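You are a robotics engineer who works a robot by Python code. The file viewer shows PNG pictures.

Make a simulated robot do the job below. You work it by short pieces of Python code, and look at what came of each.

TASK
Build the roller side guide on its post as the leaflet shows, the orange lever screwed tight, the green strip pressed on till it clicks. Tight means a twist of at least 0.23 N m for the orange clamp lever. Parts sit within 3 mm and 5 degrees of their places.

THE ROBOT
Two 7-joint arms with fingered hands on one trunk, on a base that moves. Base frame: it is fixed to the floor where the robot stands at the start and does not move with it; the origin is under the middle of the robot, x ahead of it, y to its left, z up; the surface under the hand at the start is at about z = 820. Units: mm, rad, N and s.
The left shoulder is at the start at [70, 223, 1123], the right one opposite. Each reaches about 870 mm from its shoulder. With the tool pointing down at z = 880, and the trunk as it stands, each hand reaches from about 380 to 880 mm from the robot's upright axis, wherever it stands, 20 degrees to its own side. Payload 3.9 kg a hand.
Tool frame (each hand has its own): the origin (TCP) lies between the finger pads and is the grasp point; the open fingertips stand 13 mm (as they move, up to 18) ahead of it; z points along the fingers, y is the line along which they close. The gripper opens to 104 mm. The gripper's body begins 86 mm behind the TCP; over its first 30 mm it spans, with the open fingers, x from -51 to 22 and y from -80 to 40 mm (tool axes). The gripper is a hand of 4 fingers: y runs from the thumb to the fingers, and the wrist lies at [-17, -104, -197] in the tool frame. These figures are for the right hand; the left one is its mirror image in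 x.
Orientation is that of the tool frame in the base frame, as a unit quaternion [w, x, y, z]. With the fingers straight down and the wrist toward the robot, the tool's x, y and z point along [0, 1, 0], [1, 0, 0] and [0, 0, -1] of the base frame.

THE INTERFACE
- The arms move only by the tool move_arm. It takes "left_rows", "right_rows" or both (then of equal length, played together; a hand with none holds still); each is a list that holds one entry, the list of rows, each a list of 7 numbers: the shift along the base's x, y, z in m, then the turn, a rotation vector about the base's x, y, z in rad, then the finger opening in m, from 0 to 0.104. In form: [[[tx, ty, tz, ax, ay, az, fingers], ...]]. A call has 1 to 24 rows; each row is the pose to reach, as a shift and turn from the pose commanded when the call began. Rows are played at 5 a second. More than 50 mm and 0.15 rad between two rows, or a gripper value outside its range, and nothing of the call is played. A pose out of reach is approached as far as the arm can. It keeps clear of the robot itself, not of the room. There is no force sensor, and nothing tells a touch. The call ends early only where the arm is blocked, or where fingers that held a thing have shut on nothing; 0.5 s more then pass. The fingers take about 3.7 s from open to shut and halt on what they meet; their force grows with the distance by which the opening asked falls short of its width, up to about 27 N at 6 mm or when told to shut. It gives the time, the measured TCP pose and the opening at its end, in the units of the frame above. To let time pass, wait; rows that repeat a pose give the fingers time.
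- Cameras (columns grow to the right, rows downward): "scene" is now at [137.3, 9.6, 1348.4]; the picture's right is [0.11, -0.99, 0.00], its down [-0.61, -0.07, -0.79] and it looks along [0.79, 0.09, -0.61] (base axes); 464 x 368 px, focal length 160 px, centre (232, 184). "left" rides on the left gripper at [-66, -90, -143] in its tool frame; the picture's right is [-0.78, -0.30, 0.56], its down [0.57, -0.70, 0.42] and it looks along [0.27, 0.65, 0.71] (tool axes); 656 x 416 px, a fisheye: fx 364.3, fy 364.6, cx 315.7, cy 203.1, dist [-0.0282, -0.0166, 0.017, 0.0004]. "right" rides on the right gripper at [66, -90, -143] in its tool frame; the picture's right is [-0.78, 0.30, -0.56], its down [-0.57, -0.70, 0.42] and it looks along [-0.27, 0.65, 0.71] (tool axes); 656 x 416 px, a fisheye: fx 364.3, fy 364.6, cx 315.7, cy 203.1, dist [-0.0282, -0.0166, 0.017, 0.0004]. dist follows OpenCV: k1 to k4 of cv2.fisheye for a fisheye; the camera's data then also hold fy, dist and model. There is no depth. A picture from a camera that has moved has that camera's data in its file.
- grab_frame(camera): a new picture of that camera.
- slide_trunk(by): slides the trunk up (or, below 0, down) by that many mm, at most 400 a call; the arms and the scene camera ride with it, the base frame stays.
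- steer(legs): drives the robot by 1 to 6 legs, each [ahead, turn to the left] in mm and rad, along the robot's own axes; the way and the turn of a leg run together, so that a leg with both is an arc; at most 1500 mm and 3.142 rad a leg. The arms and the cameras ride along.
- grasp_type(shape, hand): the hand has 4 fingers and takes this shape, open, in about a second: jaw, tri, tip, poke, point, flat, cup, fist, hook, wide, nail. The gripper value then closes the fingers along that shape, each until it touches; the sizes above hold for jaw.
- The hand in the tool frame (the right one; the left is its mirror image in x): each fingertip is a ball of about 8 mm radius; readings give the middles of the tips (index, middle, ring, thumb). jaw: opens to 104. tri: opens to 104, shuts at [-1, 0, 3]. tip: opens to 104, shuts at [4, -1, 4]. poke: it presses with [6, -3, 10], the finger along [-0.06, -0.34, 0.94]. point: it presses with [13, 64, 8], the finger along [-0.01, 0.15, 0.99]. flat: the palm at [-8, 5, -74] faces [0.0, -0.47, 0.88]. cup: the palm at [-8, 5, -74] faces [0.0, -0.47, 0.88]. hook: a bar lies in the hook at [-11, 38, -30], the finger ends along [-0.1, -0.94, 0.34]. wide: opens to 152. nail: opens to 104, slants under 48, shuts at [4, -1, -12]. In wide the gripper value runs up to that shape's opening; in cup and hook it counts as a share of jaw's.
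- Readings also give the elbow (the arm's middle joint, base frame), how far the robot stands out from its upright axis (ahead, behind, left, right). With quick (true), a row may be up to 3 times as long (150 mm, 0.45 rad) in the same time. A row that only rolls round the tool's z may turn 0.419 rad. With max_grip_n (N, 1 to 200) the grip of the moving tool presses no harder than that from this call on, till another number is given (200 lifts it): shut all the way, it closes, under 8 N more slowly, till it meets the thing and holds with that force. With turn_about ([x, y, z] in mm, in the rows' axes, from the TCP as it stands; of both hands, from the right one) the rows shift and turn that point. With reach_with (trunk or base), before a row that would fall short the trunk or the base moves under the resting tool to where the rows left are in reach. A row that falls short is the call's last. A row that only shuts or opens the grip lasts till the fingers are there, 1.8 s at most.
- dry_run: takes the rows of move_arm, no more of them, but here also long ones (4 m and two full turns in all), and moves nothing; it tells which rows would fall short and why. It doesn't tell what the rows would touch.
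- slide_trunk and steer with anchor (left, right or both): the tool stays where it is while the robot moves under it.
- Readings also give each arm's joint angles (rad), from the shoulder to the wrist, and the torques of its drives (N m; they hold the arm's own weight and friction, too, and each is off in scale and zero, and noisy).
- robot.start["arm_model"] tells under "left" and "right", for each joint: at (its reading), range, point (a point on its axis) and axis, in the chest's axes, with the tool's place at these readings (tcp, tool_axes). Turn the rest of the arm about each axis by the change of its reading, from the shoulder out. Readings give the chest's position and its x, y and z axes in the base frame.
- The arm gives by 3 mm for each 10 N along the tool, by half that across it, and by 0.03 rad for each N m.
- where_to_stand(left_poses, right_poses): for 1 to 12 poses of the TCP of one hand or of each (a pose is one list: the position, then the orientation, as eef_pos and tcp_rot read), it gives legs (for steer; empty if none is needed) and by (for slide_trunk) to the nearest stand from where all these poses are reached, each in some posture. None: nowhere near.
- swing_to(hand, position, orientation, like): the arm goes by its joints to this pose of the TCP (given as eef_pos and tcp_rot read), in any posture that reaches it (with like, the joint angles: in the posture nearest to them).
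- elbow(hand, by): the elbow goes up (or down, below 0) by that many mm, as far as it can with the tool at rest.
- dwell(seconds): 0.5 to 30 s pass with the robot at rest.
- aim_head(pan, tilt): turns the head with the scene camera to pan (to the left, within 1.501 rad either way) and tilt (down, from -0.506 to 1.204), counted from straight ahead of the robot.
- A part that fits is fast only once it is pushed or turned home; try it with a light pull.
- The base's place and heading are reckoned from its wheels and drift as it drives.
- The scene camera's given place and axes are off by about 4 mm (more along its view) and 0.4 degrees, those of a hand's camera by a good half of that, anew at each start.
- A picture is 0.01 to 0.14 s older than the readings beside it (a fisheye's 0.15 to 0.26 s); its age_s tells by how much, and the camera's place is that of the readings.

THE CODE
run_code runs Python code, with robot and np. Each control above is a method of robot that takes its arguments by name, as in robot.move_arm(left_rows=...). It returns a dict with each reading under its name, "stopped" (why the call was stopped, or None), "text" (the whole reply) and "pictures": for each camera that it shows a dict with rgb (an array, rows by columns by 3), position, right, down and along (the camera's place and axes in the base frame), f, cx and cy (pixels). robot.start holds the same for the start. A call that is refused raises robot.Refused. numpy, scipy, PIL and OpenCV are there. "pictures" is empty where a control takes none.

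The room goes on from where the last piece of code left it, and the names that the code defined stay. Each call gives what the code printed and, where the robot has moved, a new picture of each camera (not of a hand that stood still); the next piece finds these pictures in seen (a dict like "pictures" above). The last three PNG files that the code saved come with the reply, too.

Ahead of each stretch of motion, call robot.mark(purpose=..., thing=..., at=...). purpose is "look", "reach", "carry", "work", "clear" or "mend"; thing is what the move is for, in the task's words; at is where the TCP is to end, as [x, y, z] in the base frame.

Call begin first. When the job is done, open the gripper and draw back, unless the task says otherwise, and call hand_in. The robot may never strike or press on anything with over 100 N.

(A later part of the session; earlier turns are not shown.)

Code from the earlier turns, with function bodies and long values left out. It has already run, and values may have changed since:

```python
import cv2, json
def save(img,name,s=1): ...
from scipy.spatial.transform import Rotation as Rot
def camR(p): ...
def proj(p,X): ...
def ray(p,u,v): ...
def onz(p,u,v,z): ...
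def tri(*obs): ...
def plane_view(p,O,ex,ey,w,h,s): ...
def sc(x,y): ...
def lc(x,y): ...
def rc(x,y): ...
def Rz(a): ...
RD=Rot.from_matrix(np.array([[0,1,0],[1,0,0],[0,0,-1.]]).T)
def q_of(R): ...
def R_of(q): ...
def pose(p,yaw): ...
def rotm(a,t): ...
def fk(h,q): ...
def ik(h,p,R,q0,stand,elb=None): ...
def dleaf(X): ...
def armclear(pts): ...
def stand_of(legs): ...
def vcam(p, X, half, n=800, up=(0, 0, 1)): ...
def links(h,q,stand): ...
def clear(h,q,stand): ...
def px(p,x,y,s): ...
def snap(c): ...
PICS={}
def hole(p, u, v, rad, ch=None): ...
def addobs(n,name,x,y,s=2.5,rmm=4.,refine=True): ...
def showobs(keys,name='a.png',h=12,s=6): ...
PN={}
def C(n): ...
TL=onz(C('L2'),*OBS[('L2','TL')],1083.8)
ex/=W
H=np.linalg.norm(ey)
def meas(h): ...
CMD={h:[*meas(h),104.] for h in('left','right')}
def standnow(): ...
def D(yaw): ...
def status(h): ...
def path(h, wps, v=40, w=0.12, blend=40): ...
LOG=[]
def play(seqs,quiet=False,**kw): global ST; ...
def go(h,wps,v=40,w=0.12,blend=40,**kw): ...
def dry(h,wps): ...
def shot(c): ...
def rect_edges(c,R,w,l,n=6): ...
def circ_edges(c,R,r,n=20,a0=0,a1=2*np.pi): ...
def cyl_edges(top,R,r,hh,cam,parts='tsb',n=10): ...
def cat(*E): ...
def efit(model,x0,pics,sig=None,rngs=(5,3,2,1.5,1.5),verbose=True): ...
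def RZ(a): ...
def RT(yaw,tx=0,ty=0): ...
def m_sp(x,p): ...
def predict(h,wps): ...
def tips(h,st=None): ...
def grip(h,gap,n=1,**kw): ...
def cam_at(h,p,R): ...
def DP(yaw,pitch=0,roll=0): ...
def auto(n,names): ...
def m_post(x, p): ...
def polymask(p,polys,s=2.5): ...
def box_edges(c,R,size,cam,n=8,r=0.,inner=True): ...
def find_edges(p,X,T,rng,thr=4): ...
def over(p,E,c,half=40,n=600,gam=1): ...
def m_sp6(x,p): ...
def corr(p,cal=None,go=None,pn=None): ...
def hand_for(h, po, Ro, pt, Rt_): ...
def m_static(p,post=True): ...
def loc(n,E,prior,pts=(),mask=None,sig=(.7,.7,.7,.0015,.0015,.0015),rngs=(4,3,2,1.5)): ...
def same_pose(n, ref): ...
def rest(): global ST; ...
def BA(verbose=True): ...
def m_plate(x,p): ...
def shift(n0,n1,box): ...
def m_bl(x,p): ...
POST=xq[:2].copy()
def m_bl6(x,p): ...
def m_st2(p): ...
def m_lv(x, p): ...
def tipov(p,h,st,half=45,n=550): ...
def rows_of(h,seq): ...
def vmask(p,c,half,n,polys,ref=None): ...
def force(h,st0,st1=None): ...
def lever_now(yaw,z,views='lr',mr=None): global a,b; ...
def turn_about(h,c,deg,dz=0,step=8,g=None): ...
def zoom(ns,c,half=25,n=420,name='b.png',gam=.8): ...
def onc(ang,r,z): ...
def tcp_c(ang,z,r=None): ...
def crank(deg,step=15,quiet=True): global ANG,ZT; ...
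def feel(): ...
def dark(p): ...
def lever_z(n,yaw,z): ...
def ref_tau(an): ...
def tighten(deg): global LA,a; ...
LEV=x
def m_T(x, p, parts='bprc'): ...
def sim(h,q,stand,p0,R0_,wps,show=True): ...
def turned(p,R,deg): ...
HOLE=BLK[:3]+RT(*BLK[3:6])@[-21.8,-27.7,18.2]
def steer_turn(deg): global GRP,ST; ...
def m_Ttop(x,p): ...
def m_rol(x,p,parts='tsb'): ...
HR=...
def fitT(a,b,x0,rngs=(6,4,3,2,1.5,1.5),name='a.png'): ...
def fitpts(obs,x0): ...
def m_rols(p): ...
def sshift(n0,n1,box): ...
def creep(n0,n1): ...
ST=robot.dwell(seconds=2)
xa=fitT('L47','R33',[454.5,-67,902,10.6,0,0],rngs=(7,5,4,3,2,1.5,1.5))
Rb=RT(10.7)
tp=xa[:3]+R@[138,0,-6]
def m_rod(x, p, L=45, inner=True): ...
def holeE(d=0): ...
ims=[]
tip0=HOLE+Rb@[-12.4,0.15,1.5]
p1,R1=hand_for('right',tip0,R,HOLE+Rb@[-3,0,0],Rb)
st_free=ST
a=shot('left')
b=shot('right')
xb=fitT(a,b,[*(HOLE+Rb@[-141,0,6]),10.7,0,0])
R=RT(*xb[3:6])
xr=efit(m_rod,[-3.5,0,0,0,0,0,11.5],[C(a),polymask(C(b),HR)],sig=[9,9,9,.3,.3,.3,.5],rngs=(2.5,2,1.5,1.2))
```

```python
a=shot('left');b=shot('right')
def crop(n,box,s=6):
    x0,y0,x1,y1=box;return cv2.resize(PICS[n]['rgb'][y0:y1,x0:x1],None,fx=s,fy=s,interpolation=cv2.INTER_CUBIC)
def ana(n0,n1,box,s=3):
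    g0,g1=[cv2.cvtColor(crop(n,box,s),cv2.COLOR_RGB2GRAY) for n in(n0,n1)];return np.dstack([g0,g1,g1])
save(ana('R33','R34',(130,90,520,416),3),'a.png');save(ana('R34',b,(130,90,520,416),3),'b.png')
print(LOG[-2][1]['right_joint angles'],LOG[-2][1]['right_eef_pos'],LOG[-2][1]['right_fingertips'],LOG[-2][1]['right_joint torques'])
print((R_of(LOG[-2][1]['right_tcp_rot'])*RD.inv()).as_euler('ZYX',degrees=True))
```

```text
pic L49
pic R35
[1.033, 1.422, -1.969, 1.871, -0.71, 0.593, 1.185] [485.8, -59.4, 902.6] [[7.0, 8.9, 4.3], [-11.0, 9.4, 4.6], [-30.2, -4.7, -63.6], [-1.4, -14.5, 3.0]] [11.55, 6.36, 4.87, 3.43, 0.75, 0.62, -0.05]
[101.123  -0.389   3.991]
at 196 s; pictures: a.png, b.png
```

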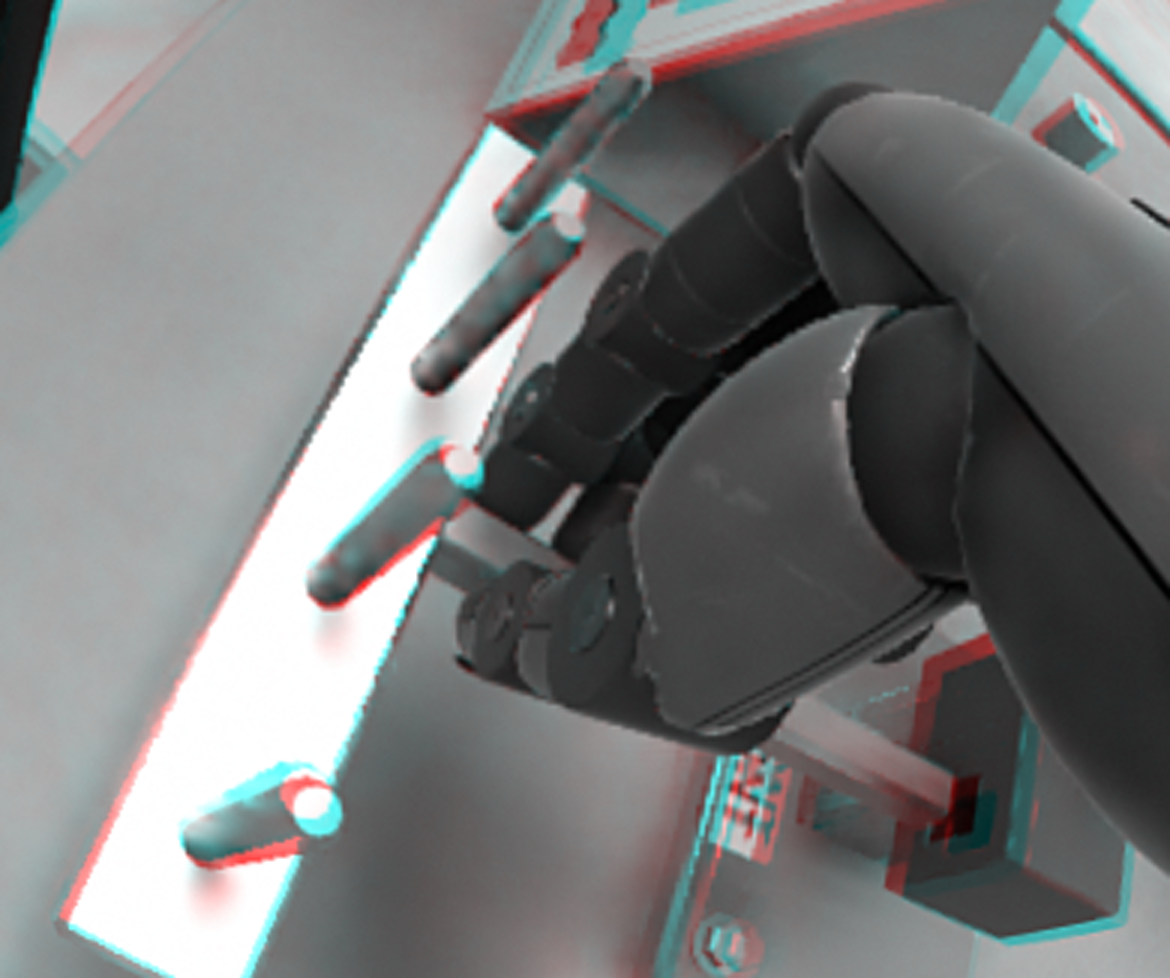

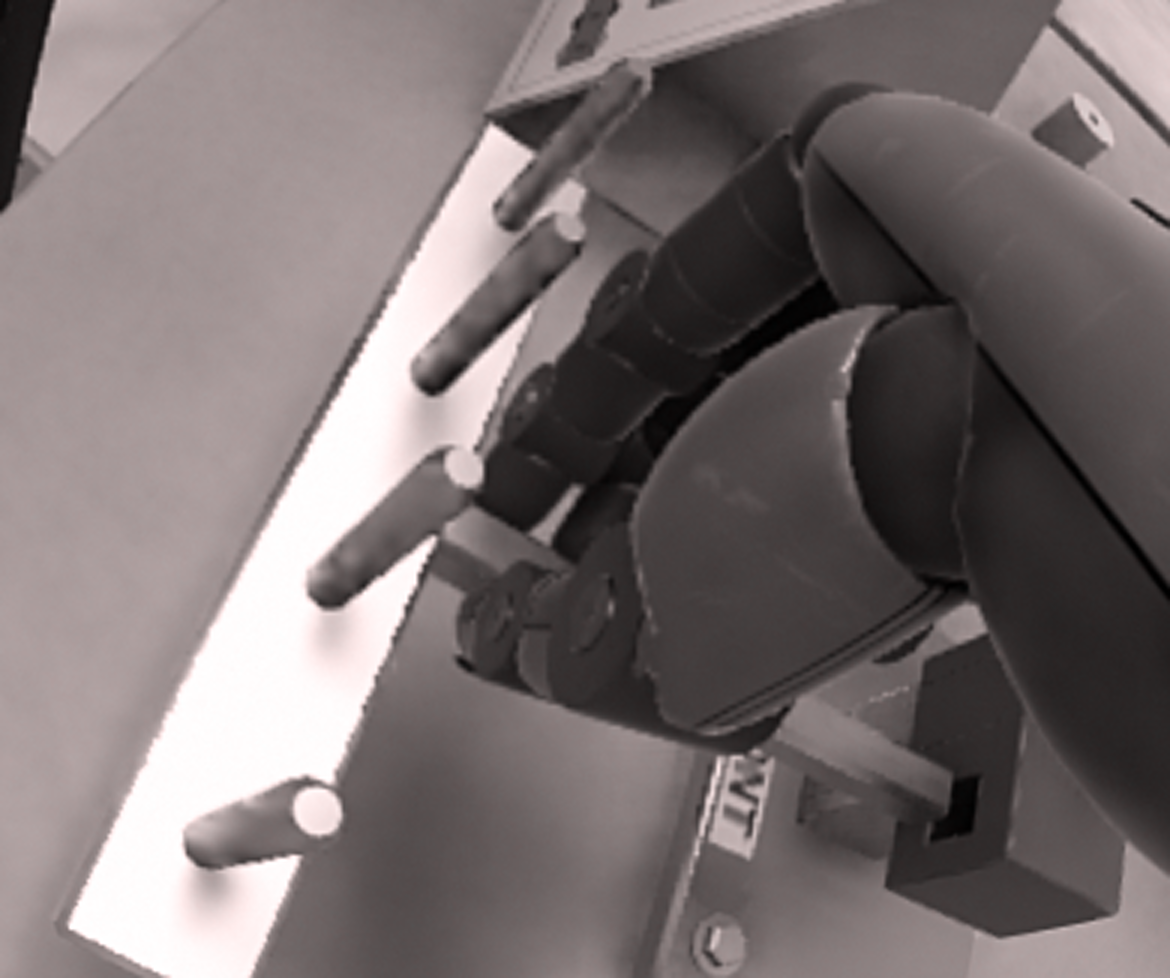

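```python
Rn=(Rz(10.7+.7)*Rot.from_euler('y',.7,degrees=True)).as_matrix();tip0=HOLE+Rb@[-4.3,1.25,-2.1]
p1,R1=hand_for('right',tip0,Rn,HOLE+Rb@[-3.3,0,0.1],Rb);p0,R0_,_=CMD['right']
from scipy.spatial.transform import Slerp
sl=Slerp([0,1],Rot.concatenate([R0_,R1]))
seq=[((p0+p1)/2,sl(.5),0.),(p1,R1,0.)]+[(p1+Rb[:,0]*d,R1,0.) for d in(1.5,3,4.5,6.3)]
play({'right':seq});rest();print('F',(Rb.T@force('right',st_free)).round(1))
def chk(d):
    global a,b,xb
    a0,b0=a,b;a=shot('left');b=shot('right')
    pa=loc(a,m_st2,same_pose(a,'L47'),pts=['s1','s2','s3','s4'],rngs=(3,2,1.5))
    pb=loc(b,m_st2,PN['R34'],mask=HR,sig=(1.2,1.2,1.2,.002,.002,.002),rngs=(4,3,2,1.5))
    xb=fitT(a,b,[*(HOLE+Rb@[-137+d,0,6]),10.7,0,0]);R=RT(*xb[3:6]);print('tip',Rb.T@(xb[:3]+R@[138,0,-6]-HOLE))
    save(np.hstack([over(C(n),cat(m_rod([0,0,0,0,0,0,11.5],C(n)),holeE()),HOLE-Rb[:,0]*15,28,800,.8) for n in(a,b)]),'b.png')
    save(ana(b0,b,(130,90,520,416),2),'c.png')
chk(3)
```

```text
right t 197.9 stopped None pos [502.3 -56.8 902.7] ypr [100.05  -1.43   4.48] err [ 0.1 -1.5 -0.2] [ 0.31  0.15 -0.07] gap 4.2
   tips [[6.9, 8.4, 3.5], [-11.0, 9.4, 4.6], [-30.2, -4.7, -63.6], [-1.4, -14.5, 3.0]]
   q [ 1.031  1.391 -1.944  1.824 -0.668  0.621  1.187] tau [11.46, 5.44, 5.65, 2.84, 0.87, 0.88, -0.01] elbow [380.2, -319.0, 1344.1] chest [ 168.1  161.7 1348.3   -0.8] clear [467. 348. 215. 303.]
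F [0.  0.  0.2]
pic L50
pic R36
loc L50 [-0.74  3.79 -0.38] [-2.6  9.4  4.3] med 0.35 167 [[-0.2, 0.1], [-0.2, 0.1], [0.3, -0.3], [0.1, -0.1]]
loc R36 [ 1.27  3.18 -1.44] [-0.7 -1.1  4. ] med 0.14 42 []
T [476.28 -63.74 902.59  10.74  -0.37   0.21] rod pitch -0.28 roll -0.33 tip [611.84 -38.07 895.91]
tip [ 6.198 -0.102  0.186]
at 199 s; pictures: scene, right, a.png, b.png, c.png
```

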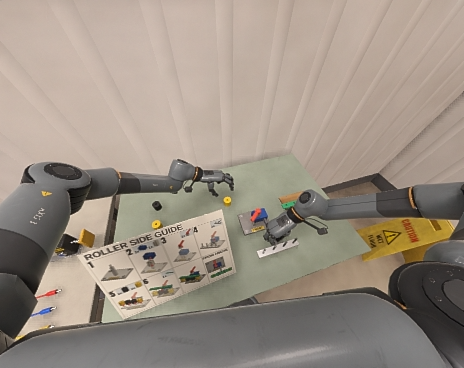

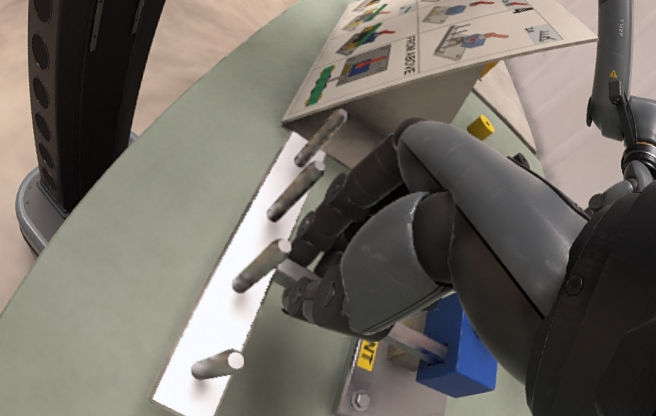

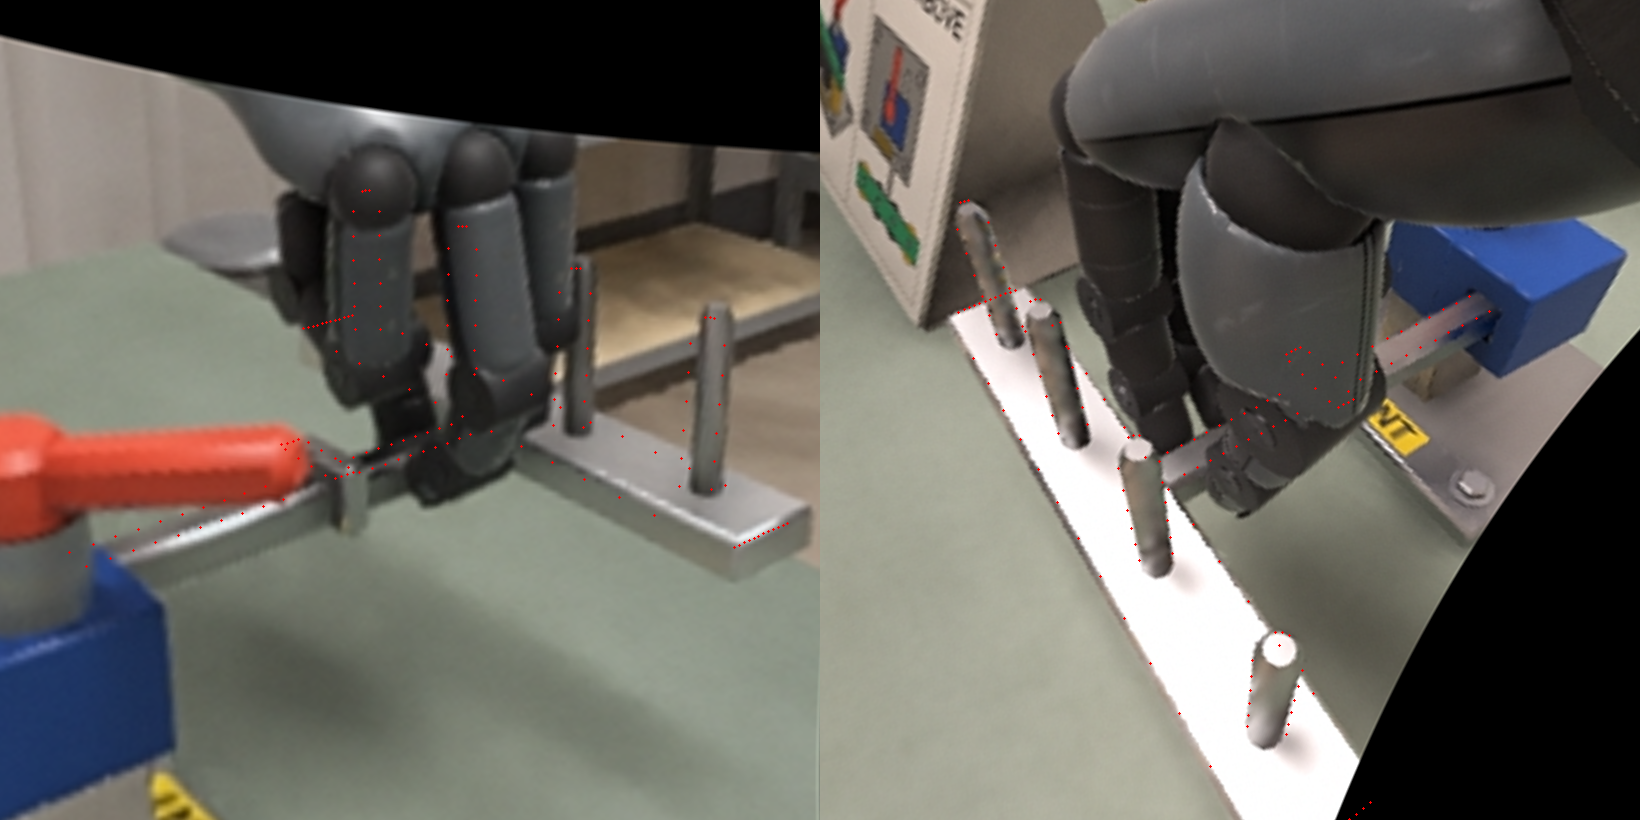

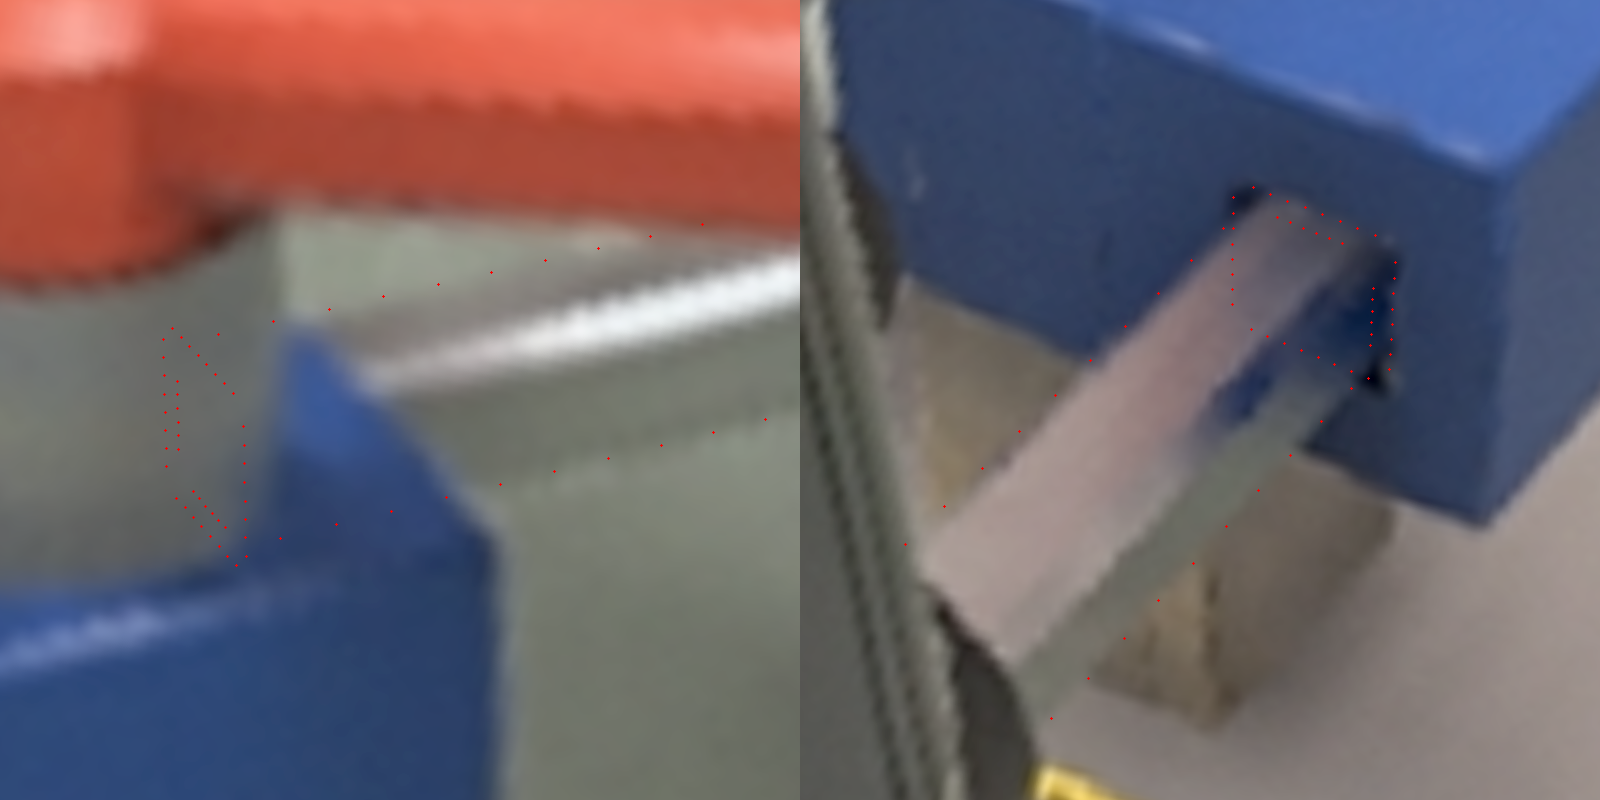

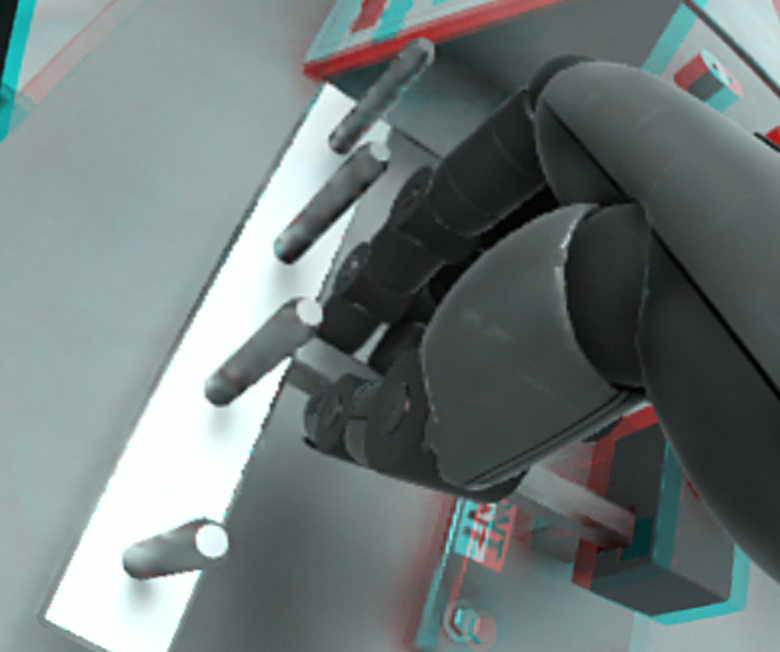

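```python
robot.mark(purpose='work',thing='pin arm into the blue block',at=(CMD['right'][0]+Rb[:,0]*45).round(1).tolist())
go('right',[(CMD['right'][0]+Rb[:,0]*45+[0,0,-.2],None,None)],v=5,blend=1);rest();print('F',(Rb.T@force('right',st_free)).round(1))
chk(49)
save(np.hstack([over(C(n),None,HOLE+Rb@[-20,15,25],70,800,.7) for n in(a,b)]),'b.png')
```

```text
right t 201.2 stopped None pos [546.7 -47.  901.8] ypr [100.07  -1.16   4.04] err [ 0.3 -0.1 -0.9] [ 0.12 -0.33 -0.06] gap 4.2
   tips [[6.9, 8.4, 3.5], [-11.0, 9.4, 4.6], [-30.2, -4.7, -63.6], [-1.4, -14.5, 3.0]]
   q [ 1.061  1.293 -1.908  1.696 -0.628  0.679  1.206] tau [13.08, 5.42, 6.27, 2.06, 0.98, 0.84, 0.04] elbow [402.6, -304.5, 1335.1] chest [ 168.1  161.7 1348.3   -0.8] clear [467. 342. 212. 289.]
F [-0.7  1.8 -2.8]
pic L51
pic R37
loc L51 [-1.17  3.5  -0.6 ] [-2.7  8.6  4.6] med 0.41 158 [[-0.4, 0.2], [-0.2, 0.1], [0.1, -0.2], [-0.0, -0.0]]
loc R37 [ 0.56  2.98 -2.29] [-1.7 -0.9  4.2] med 0.19 47 []
T [520.01 -53.9  900.07  10.8    0.31   0.16] rod pitch -0.10 roll 0.33 tip [655.55 -28.01 893.84]
tip [51.02   1.67  -1.886]
at 202 s; pictures: scene, right, a.png, c.png, b.png
```

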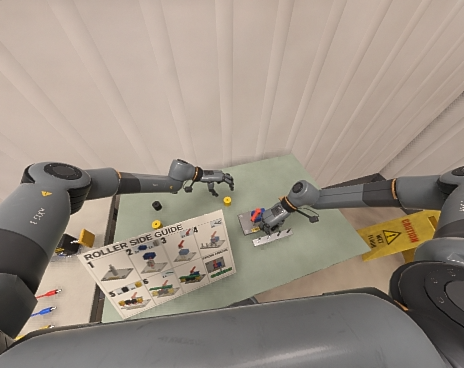

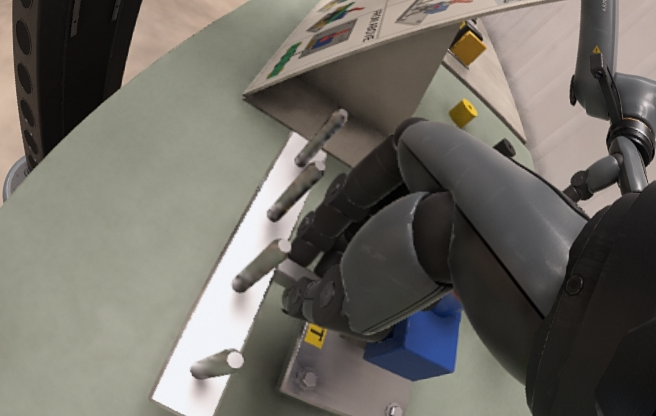

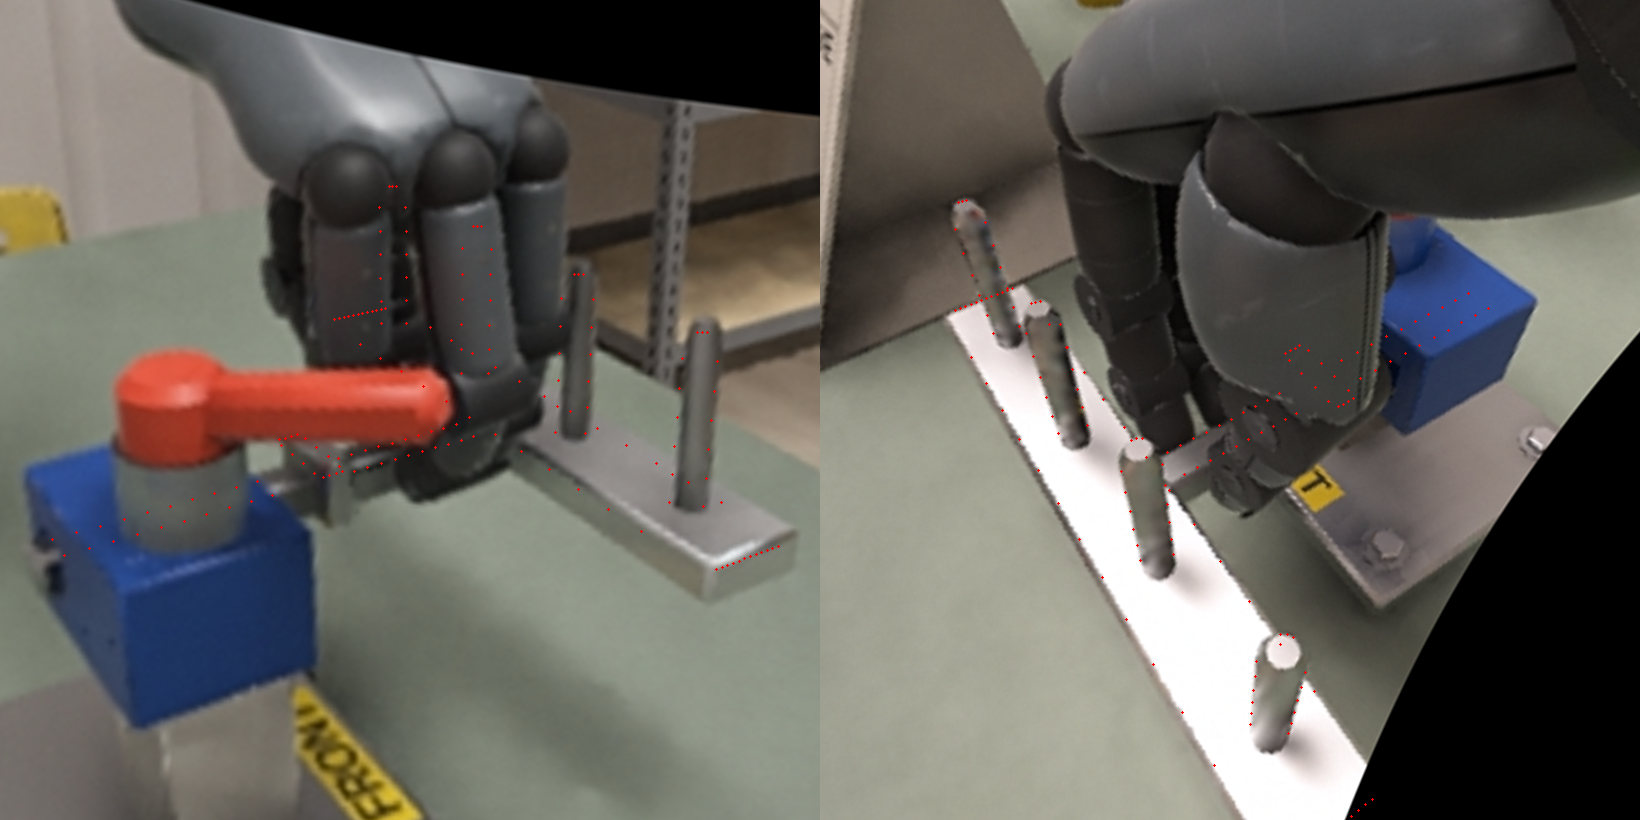

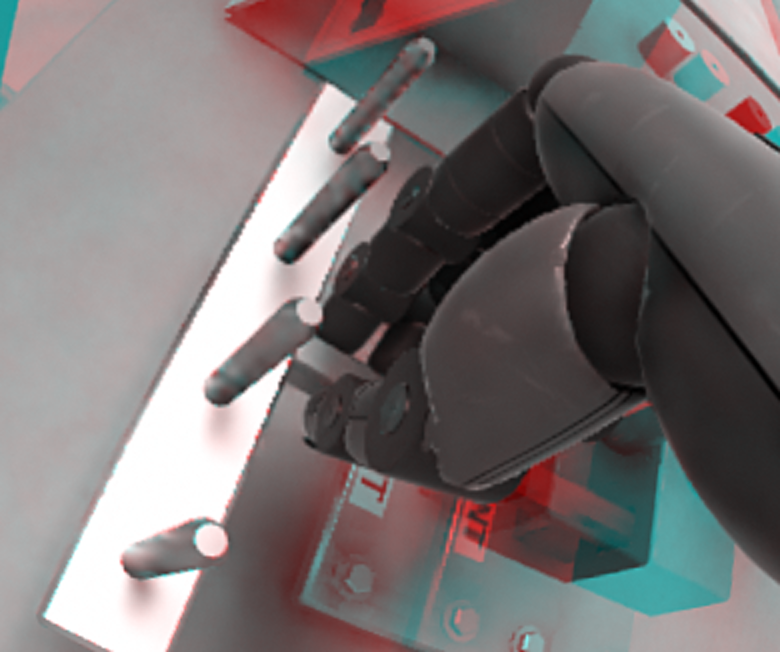

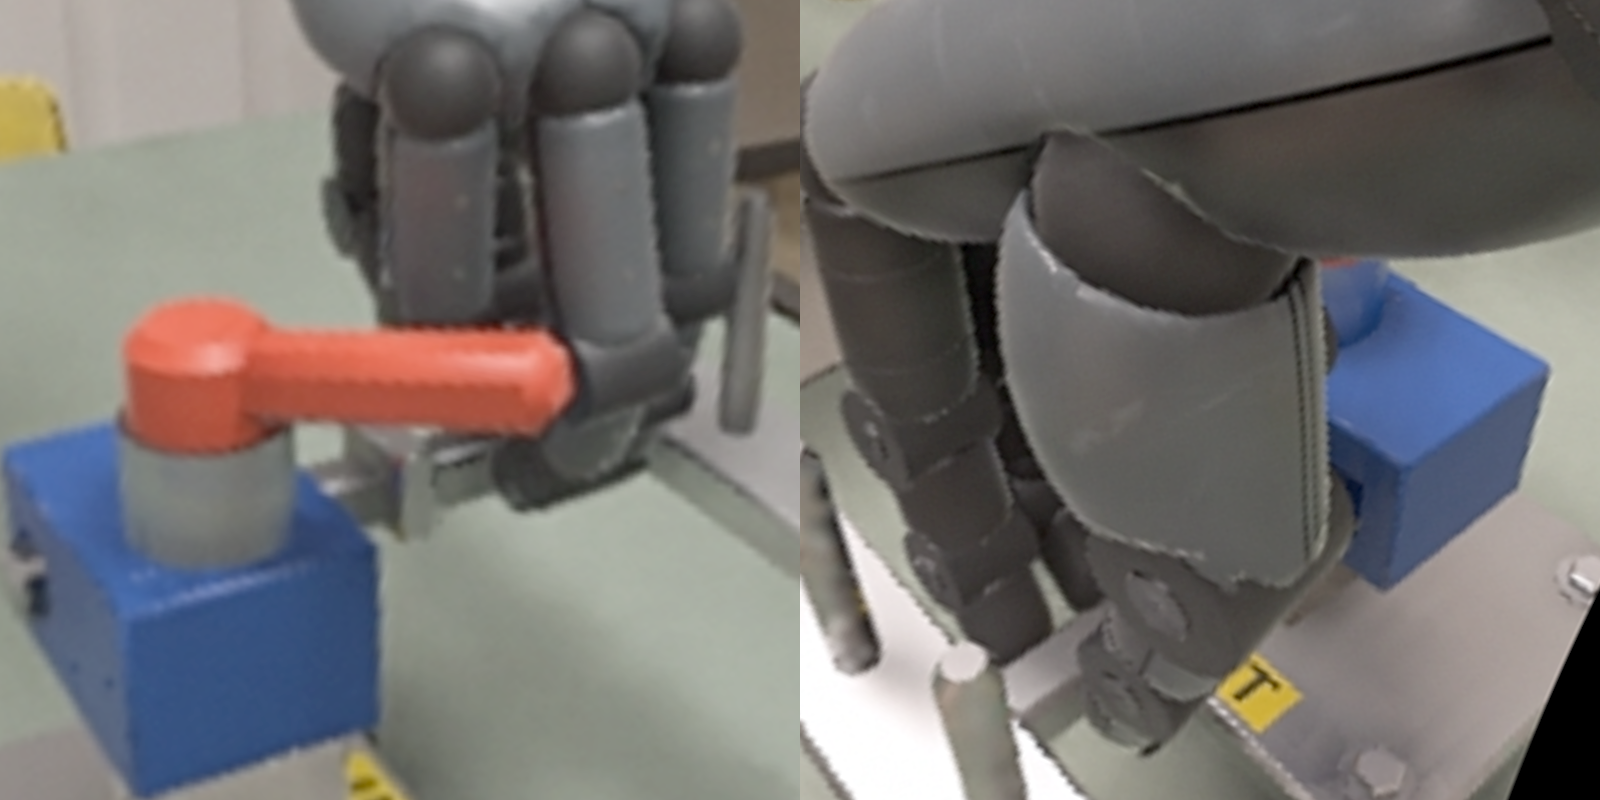

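```python
sts={'L47':LOG[-4][1],'L51':ST}
print([l[1]['right_eef_pos'] for l in LOG[-4:]])
def intool(n,st,h='right'):
    p=dict(C(n));R=R_of(st[h+'_tcp_rot']).as_matrix();t=np.array(st[h+'_eef_pos'])
    p['position']=R.T@(p['position']-t)
    for k in('right','down','along'):p[k]=R.T@np.array(p[k])
    return p
ims=[];VV=[]
for n in sts:
    p=intool(n,sts[n]);v=vcam(p,[-25,25,-45],55,800,up=(0,0,-1));VV.append(v);im=(255*(v['rgb']/255.)**.6).astype(np.uint8)
    for X in np.array(sts[n]['right_fingertips']): cv2.circle(im,tuple(proj(v,X).round().astype(int)),int(8*v['f']/np.linalg.norm(X-p['position'])),(255,0,0),1)
    ims.append(im)
save(np.hstack(ims),'a.png')
s_=shot('scene');save(over(C(s_),None,[580,-20,930],90,900,.8),'b.png')
```

```text
[[485.8, -59.4, 902.6], [494.9, -58.3, 901.7], [502.3, -56.8, 902.7], [546.7, -47.0, 901.8]]
pic S3
at 202 s; pictures: a.png, b.png
```

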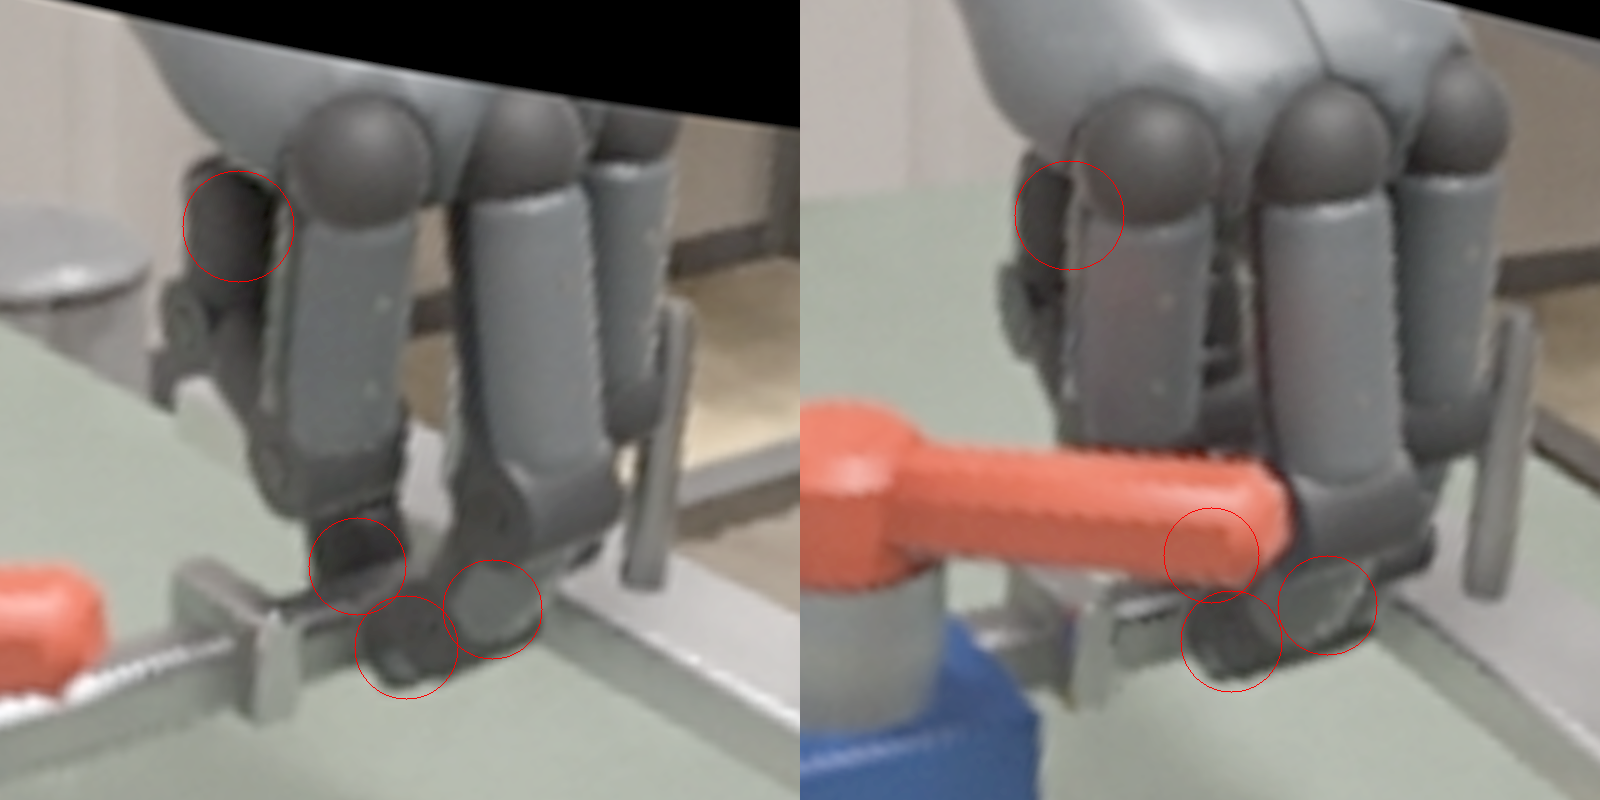

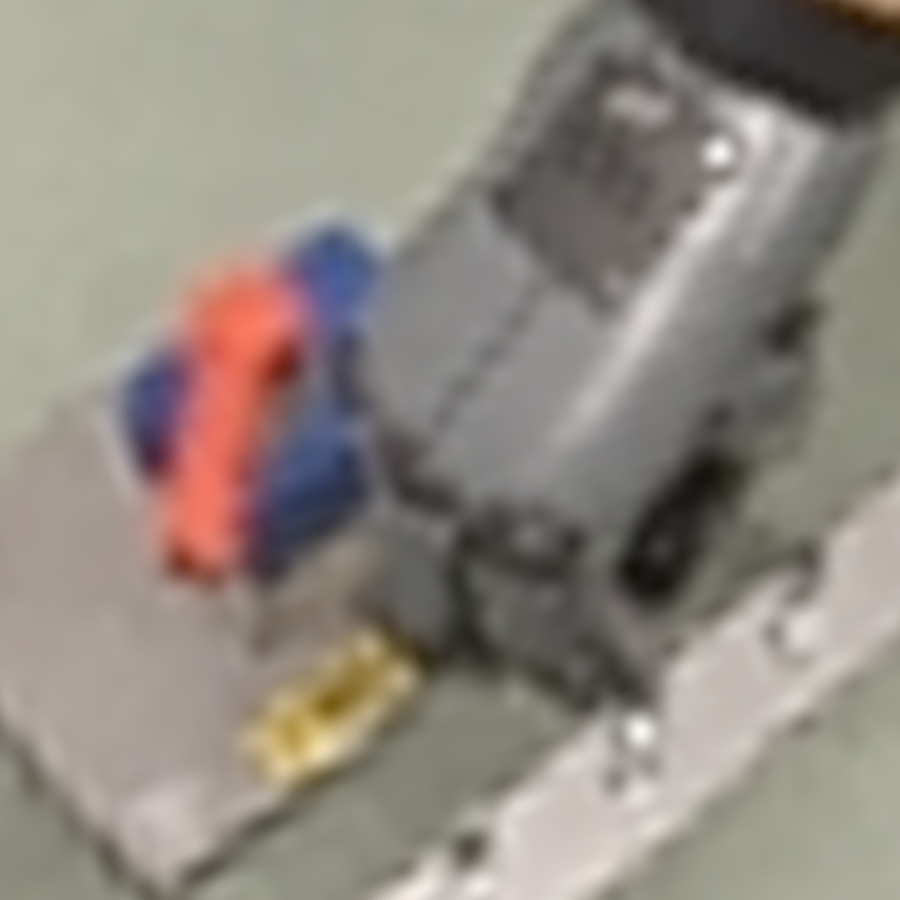

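```python
def tri2(vs,uvs):
    A=np.zeros((3,3));B=np.zeros(3)
    for v,uv in zip(vs,uvs):
        d=v['along']+(uv[0]-v['cx'])/v['f']*v['right']+(uv[1]-v['cy'])/v['f']*v['down'];d/=np.linalg.norm(d);M=np.eye(3)-np.outer(d,d);A+=M;B+=M@v['position']
    return np.linalg.solve(A,B)
t,Rr=meas('right');W=lambda X:Rb.T@(t+Rr.apply(X)-HOLE)
for nm,uvs in dict(ball=[(360,162),(348,157)],d1=[(385,301),(365,301)],d2=[(372,389),(358,387)],pin=[(676,305),(716,312)],mball=[(525,145),(528,145)]).items():
    X=tri2(VV,uvs);print(nm,X.round(1),W(X).round(1))
v=VV[0]
for uv in[(268,465),(355,480),(185,320)]:
  d=v['along']+(uv[0]-400)/v['f']*v['right']+(uv[1]-400)/v['f']*v['down']
  print(uv,[W(v['position']+d*(y-v['position'][1])/d[1]).round(1).tolist() for y in(0,15,25,35)])
print(Rb.T@(np.array([*POST[:2],913])-HOLE),LEV)
```

```text
ball [-34.3  28.2 -82. ] [-19.4  29.5  86.1]
d1 [-35.2  34.3 -64.7] [-19.6  36.   68.9]
d2 [-34.3  30.4 -50.9] [-21.5  32.3  55.1]
pin [ 27.   26.4 -47.8] [-82.9  29.   56.1]
mball [-10.7  33.7 -81.3] [-43.   35.2  87.1]
(268, 465) [[-28.3, 2.5, 31.8], [-16.6, 17.2, 39.7], [-8.8, 27.0, 44.9], [-1.0, 36.8, 50.1]]
(355, 480) [[-45.0, 2.8, 25.8], [-32.4, 17.5, 34.0], [-23.9, 27.3, 39.5], [-15.5, 37.1, 44.9]]
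(185, 320) [[-12.9, 1.8, 56.8], [-2.0, 16.6, 63.3], [5.2, 26.4, 67.6], [12.5, 36.2, 72.0]]
[21.989 27.807 17.272] [621.581  -7.799 913.35  135.99   -0.058  -0.075  13.73   18.751  12.282  33.118   9.313  28.288  58.199  13.697  10.259]
at 202 s; pictures: none, as the robot has not moved
```

```python
st_a=ST
Rn=Rot.from_rotvec(-np.radians(1.2)*Rb[:,1])*CMD['right'][1]
print((Rn*RD.inv()).as_euler('ZYX',degrees=True),(CMD['right'][1]*RD.inv()).as_euler('ZYX',degrees=True))
robot.mark(purpose='work',thing='pin arm into the blue block',at=(CMD['right'][0]+Rb[:,0]*21).round(1).tolist())
go('right',[(CMD['right'][0]+Rb@[16,-.6,0],Rn,None)],v=3.5,blend=1);rest();print('F',(Rb.T@force('right',st_a)).round(1))
chk(66)
save(np.hstack([over(C(n),None,HOLE+Rb@[-5,15,20],65,800,.7) for n in(a,b)]),'b.png')
```

```text
[100.146  -1.113   3.185] [100.123  -1.101   4.386]
right t 203.8 stopped None pos [560.5 -45.3 902.5] ypr [100.07  -0.96   3.02] err [-1.8 -0.7 -0.2] [-0.12 -0.19 -0.08] gap 4.2
   tips [[6.9, 8.4, 3.5], [-11.0, 9.4, 4.6], [-30.2, -4.7, -63.6], [-1.4, -14.5, 3.0]]
Traceback (most recent call last):
  File "code14", line 15, in status
    print('   q',q,'tau',ST[h+'_joint torques'],'elbow',ST[h+'_elbow'],'chest',standnow().round(1),'clear',clear(h,q,standnow()))
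                                                                                                           ~~~~~^^^^^^^^^^^^^^^^
  File "code8", line 10, in clear
    return np.round([min(seg('sh','el'),seg('el','f0')),seg('f0','f1'),min(seg('f1','wr'),seg('wr','palm')),dleaf(l['cam'])])
                         ~~~^^^^^^^^^^^
  File "code8", line 9, in <lambda>
    seg=lambda a,b:dleaf(l[a]+(l[b]-l[a])*s)
                   ~~~~~^^^^^^^^^^^^^^^^^^^^
  File "code5", line 28, in dleaf
    X=np.atleast_2d(X)-TL;a=np.clip(X@ex,0,W);b=np.clip(X@ey,0,H)
                            ~~~~~~~^^^^^^^^^^
TypeError: '<=' not supported between instances of 'float' and 'function'
at 204 s; pictures: scene, right
```

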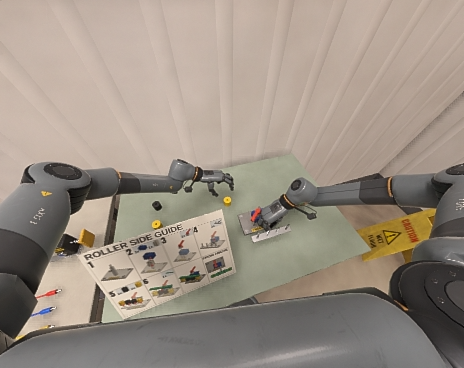

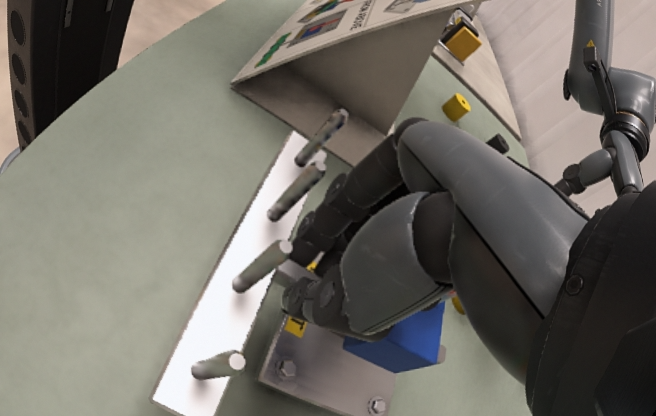

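```python
W=418.; print(TL,TL+ex*W,H)
rest();status('right');print('F',(Rb.T@force('right',st_a)).round(1))
chk(64)
save(np.hstack([over(C(n),None,HOLE+Rb@[-5,15,20],65,800,.7) for n in(a,b)]),'b.png')
```

```text
[ 469.653  553.846 1083.8  ] [ 568.854  147.788 1083.8  ] 302.6750895451692
right t 204.3 stopped None pos [560.6 -45.2 902.4] ypr [100.07  -1.07   3.01] err [-1.7 -0.6 -0.3] [-0.01 -0.18 -0.08] gap 4.2
   tips [[6.9, 8.4, 3.5], [-11.0, 9.4, 4.6], [-30.2, -4.7, -63.6], [-1.4, -14.5, 3.0]]
   q [ 1.066  1.269 -1.895  1.66  -0.62   0.684  1.201] tau [13.56, 6.27, 6.45, 2.03, 1.03, 0.76, -0.04] elbow [409.6, -303.4, 1332.0] chest [ 168.1  161.7 1348.3   -0.8] clear [467. 342. 214. 287.]
F [-0.3 -0.  -0.7]
pic L52
pic R38
loc L52 [-1.25  3.69 -0.67] [-2.7  8.5  4.6] med 0.43 163 [[-0.5, 0.1], [-0.2, 0.1], [0.1, -0.3], [-0.2, 0.0]]
loc R38 [ 2.1   3.79 -3.78] [-1.6 -1.7  3.9] med 0.20 43 []
T [536.65 -50.68 899.09  10.93   1.5    0.18] rod pitch 0.11 roll 1.51 tip [672.13 -24.34 893.35]
tip [67.99   2.191 -2.377]
at 204 s; pictures: scene, a.png, c.png, b.png
```

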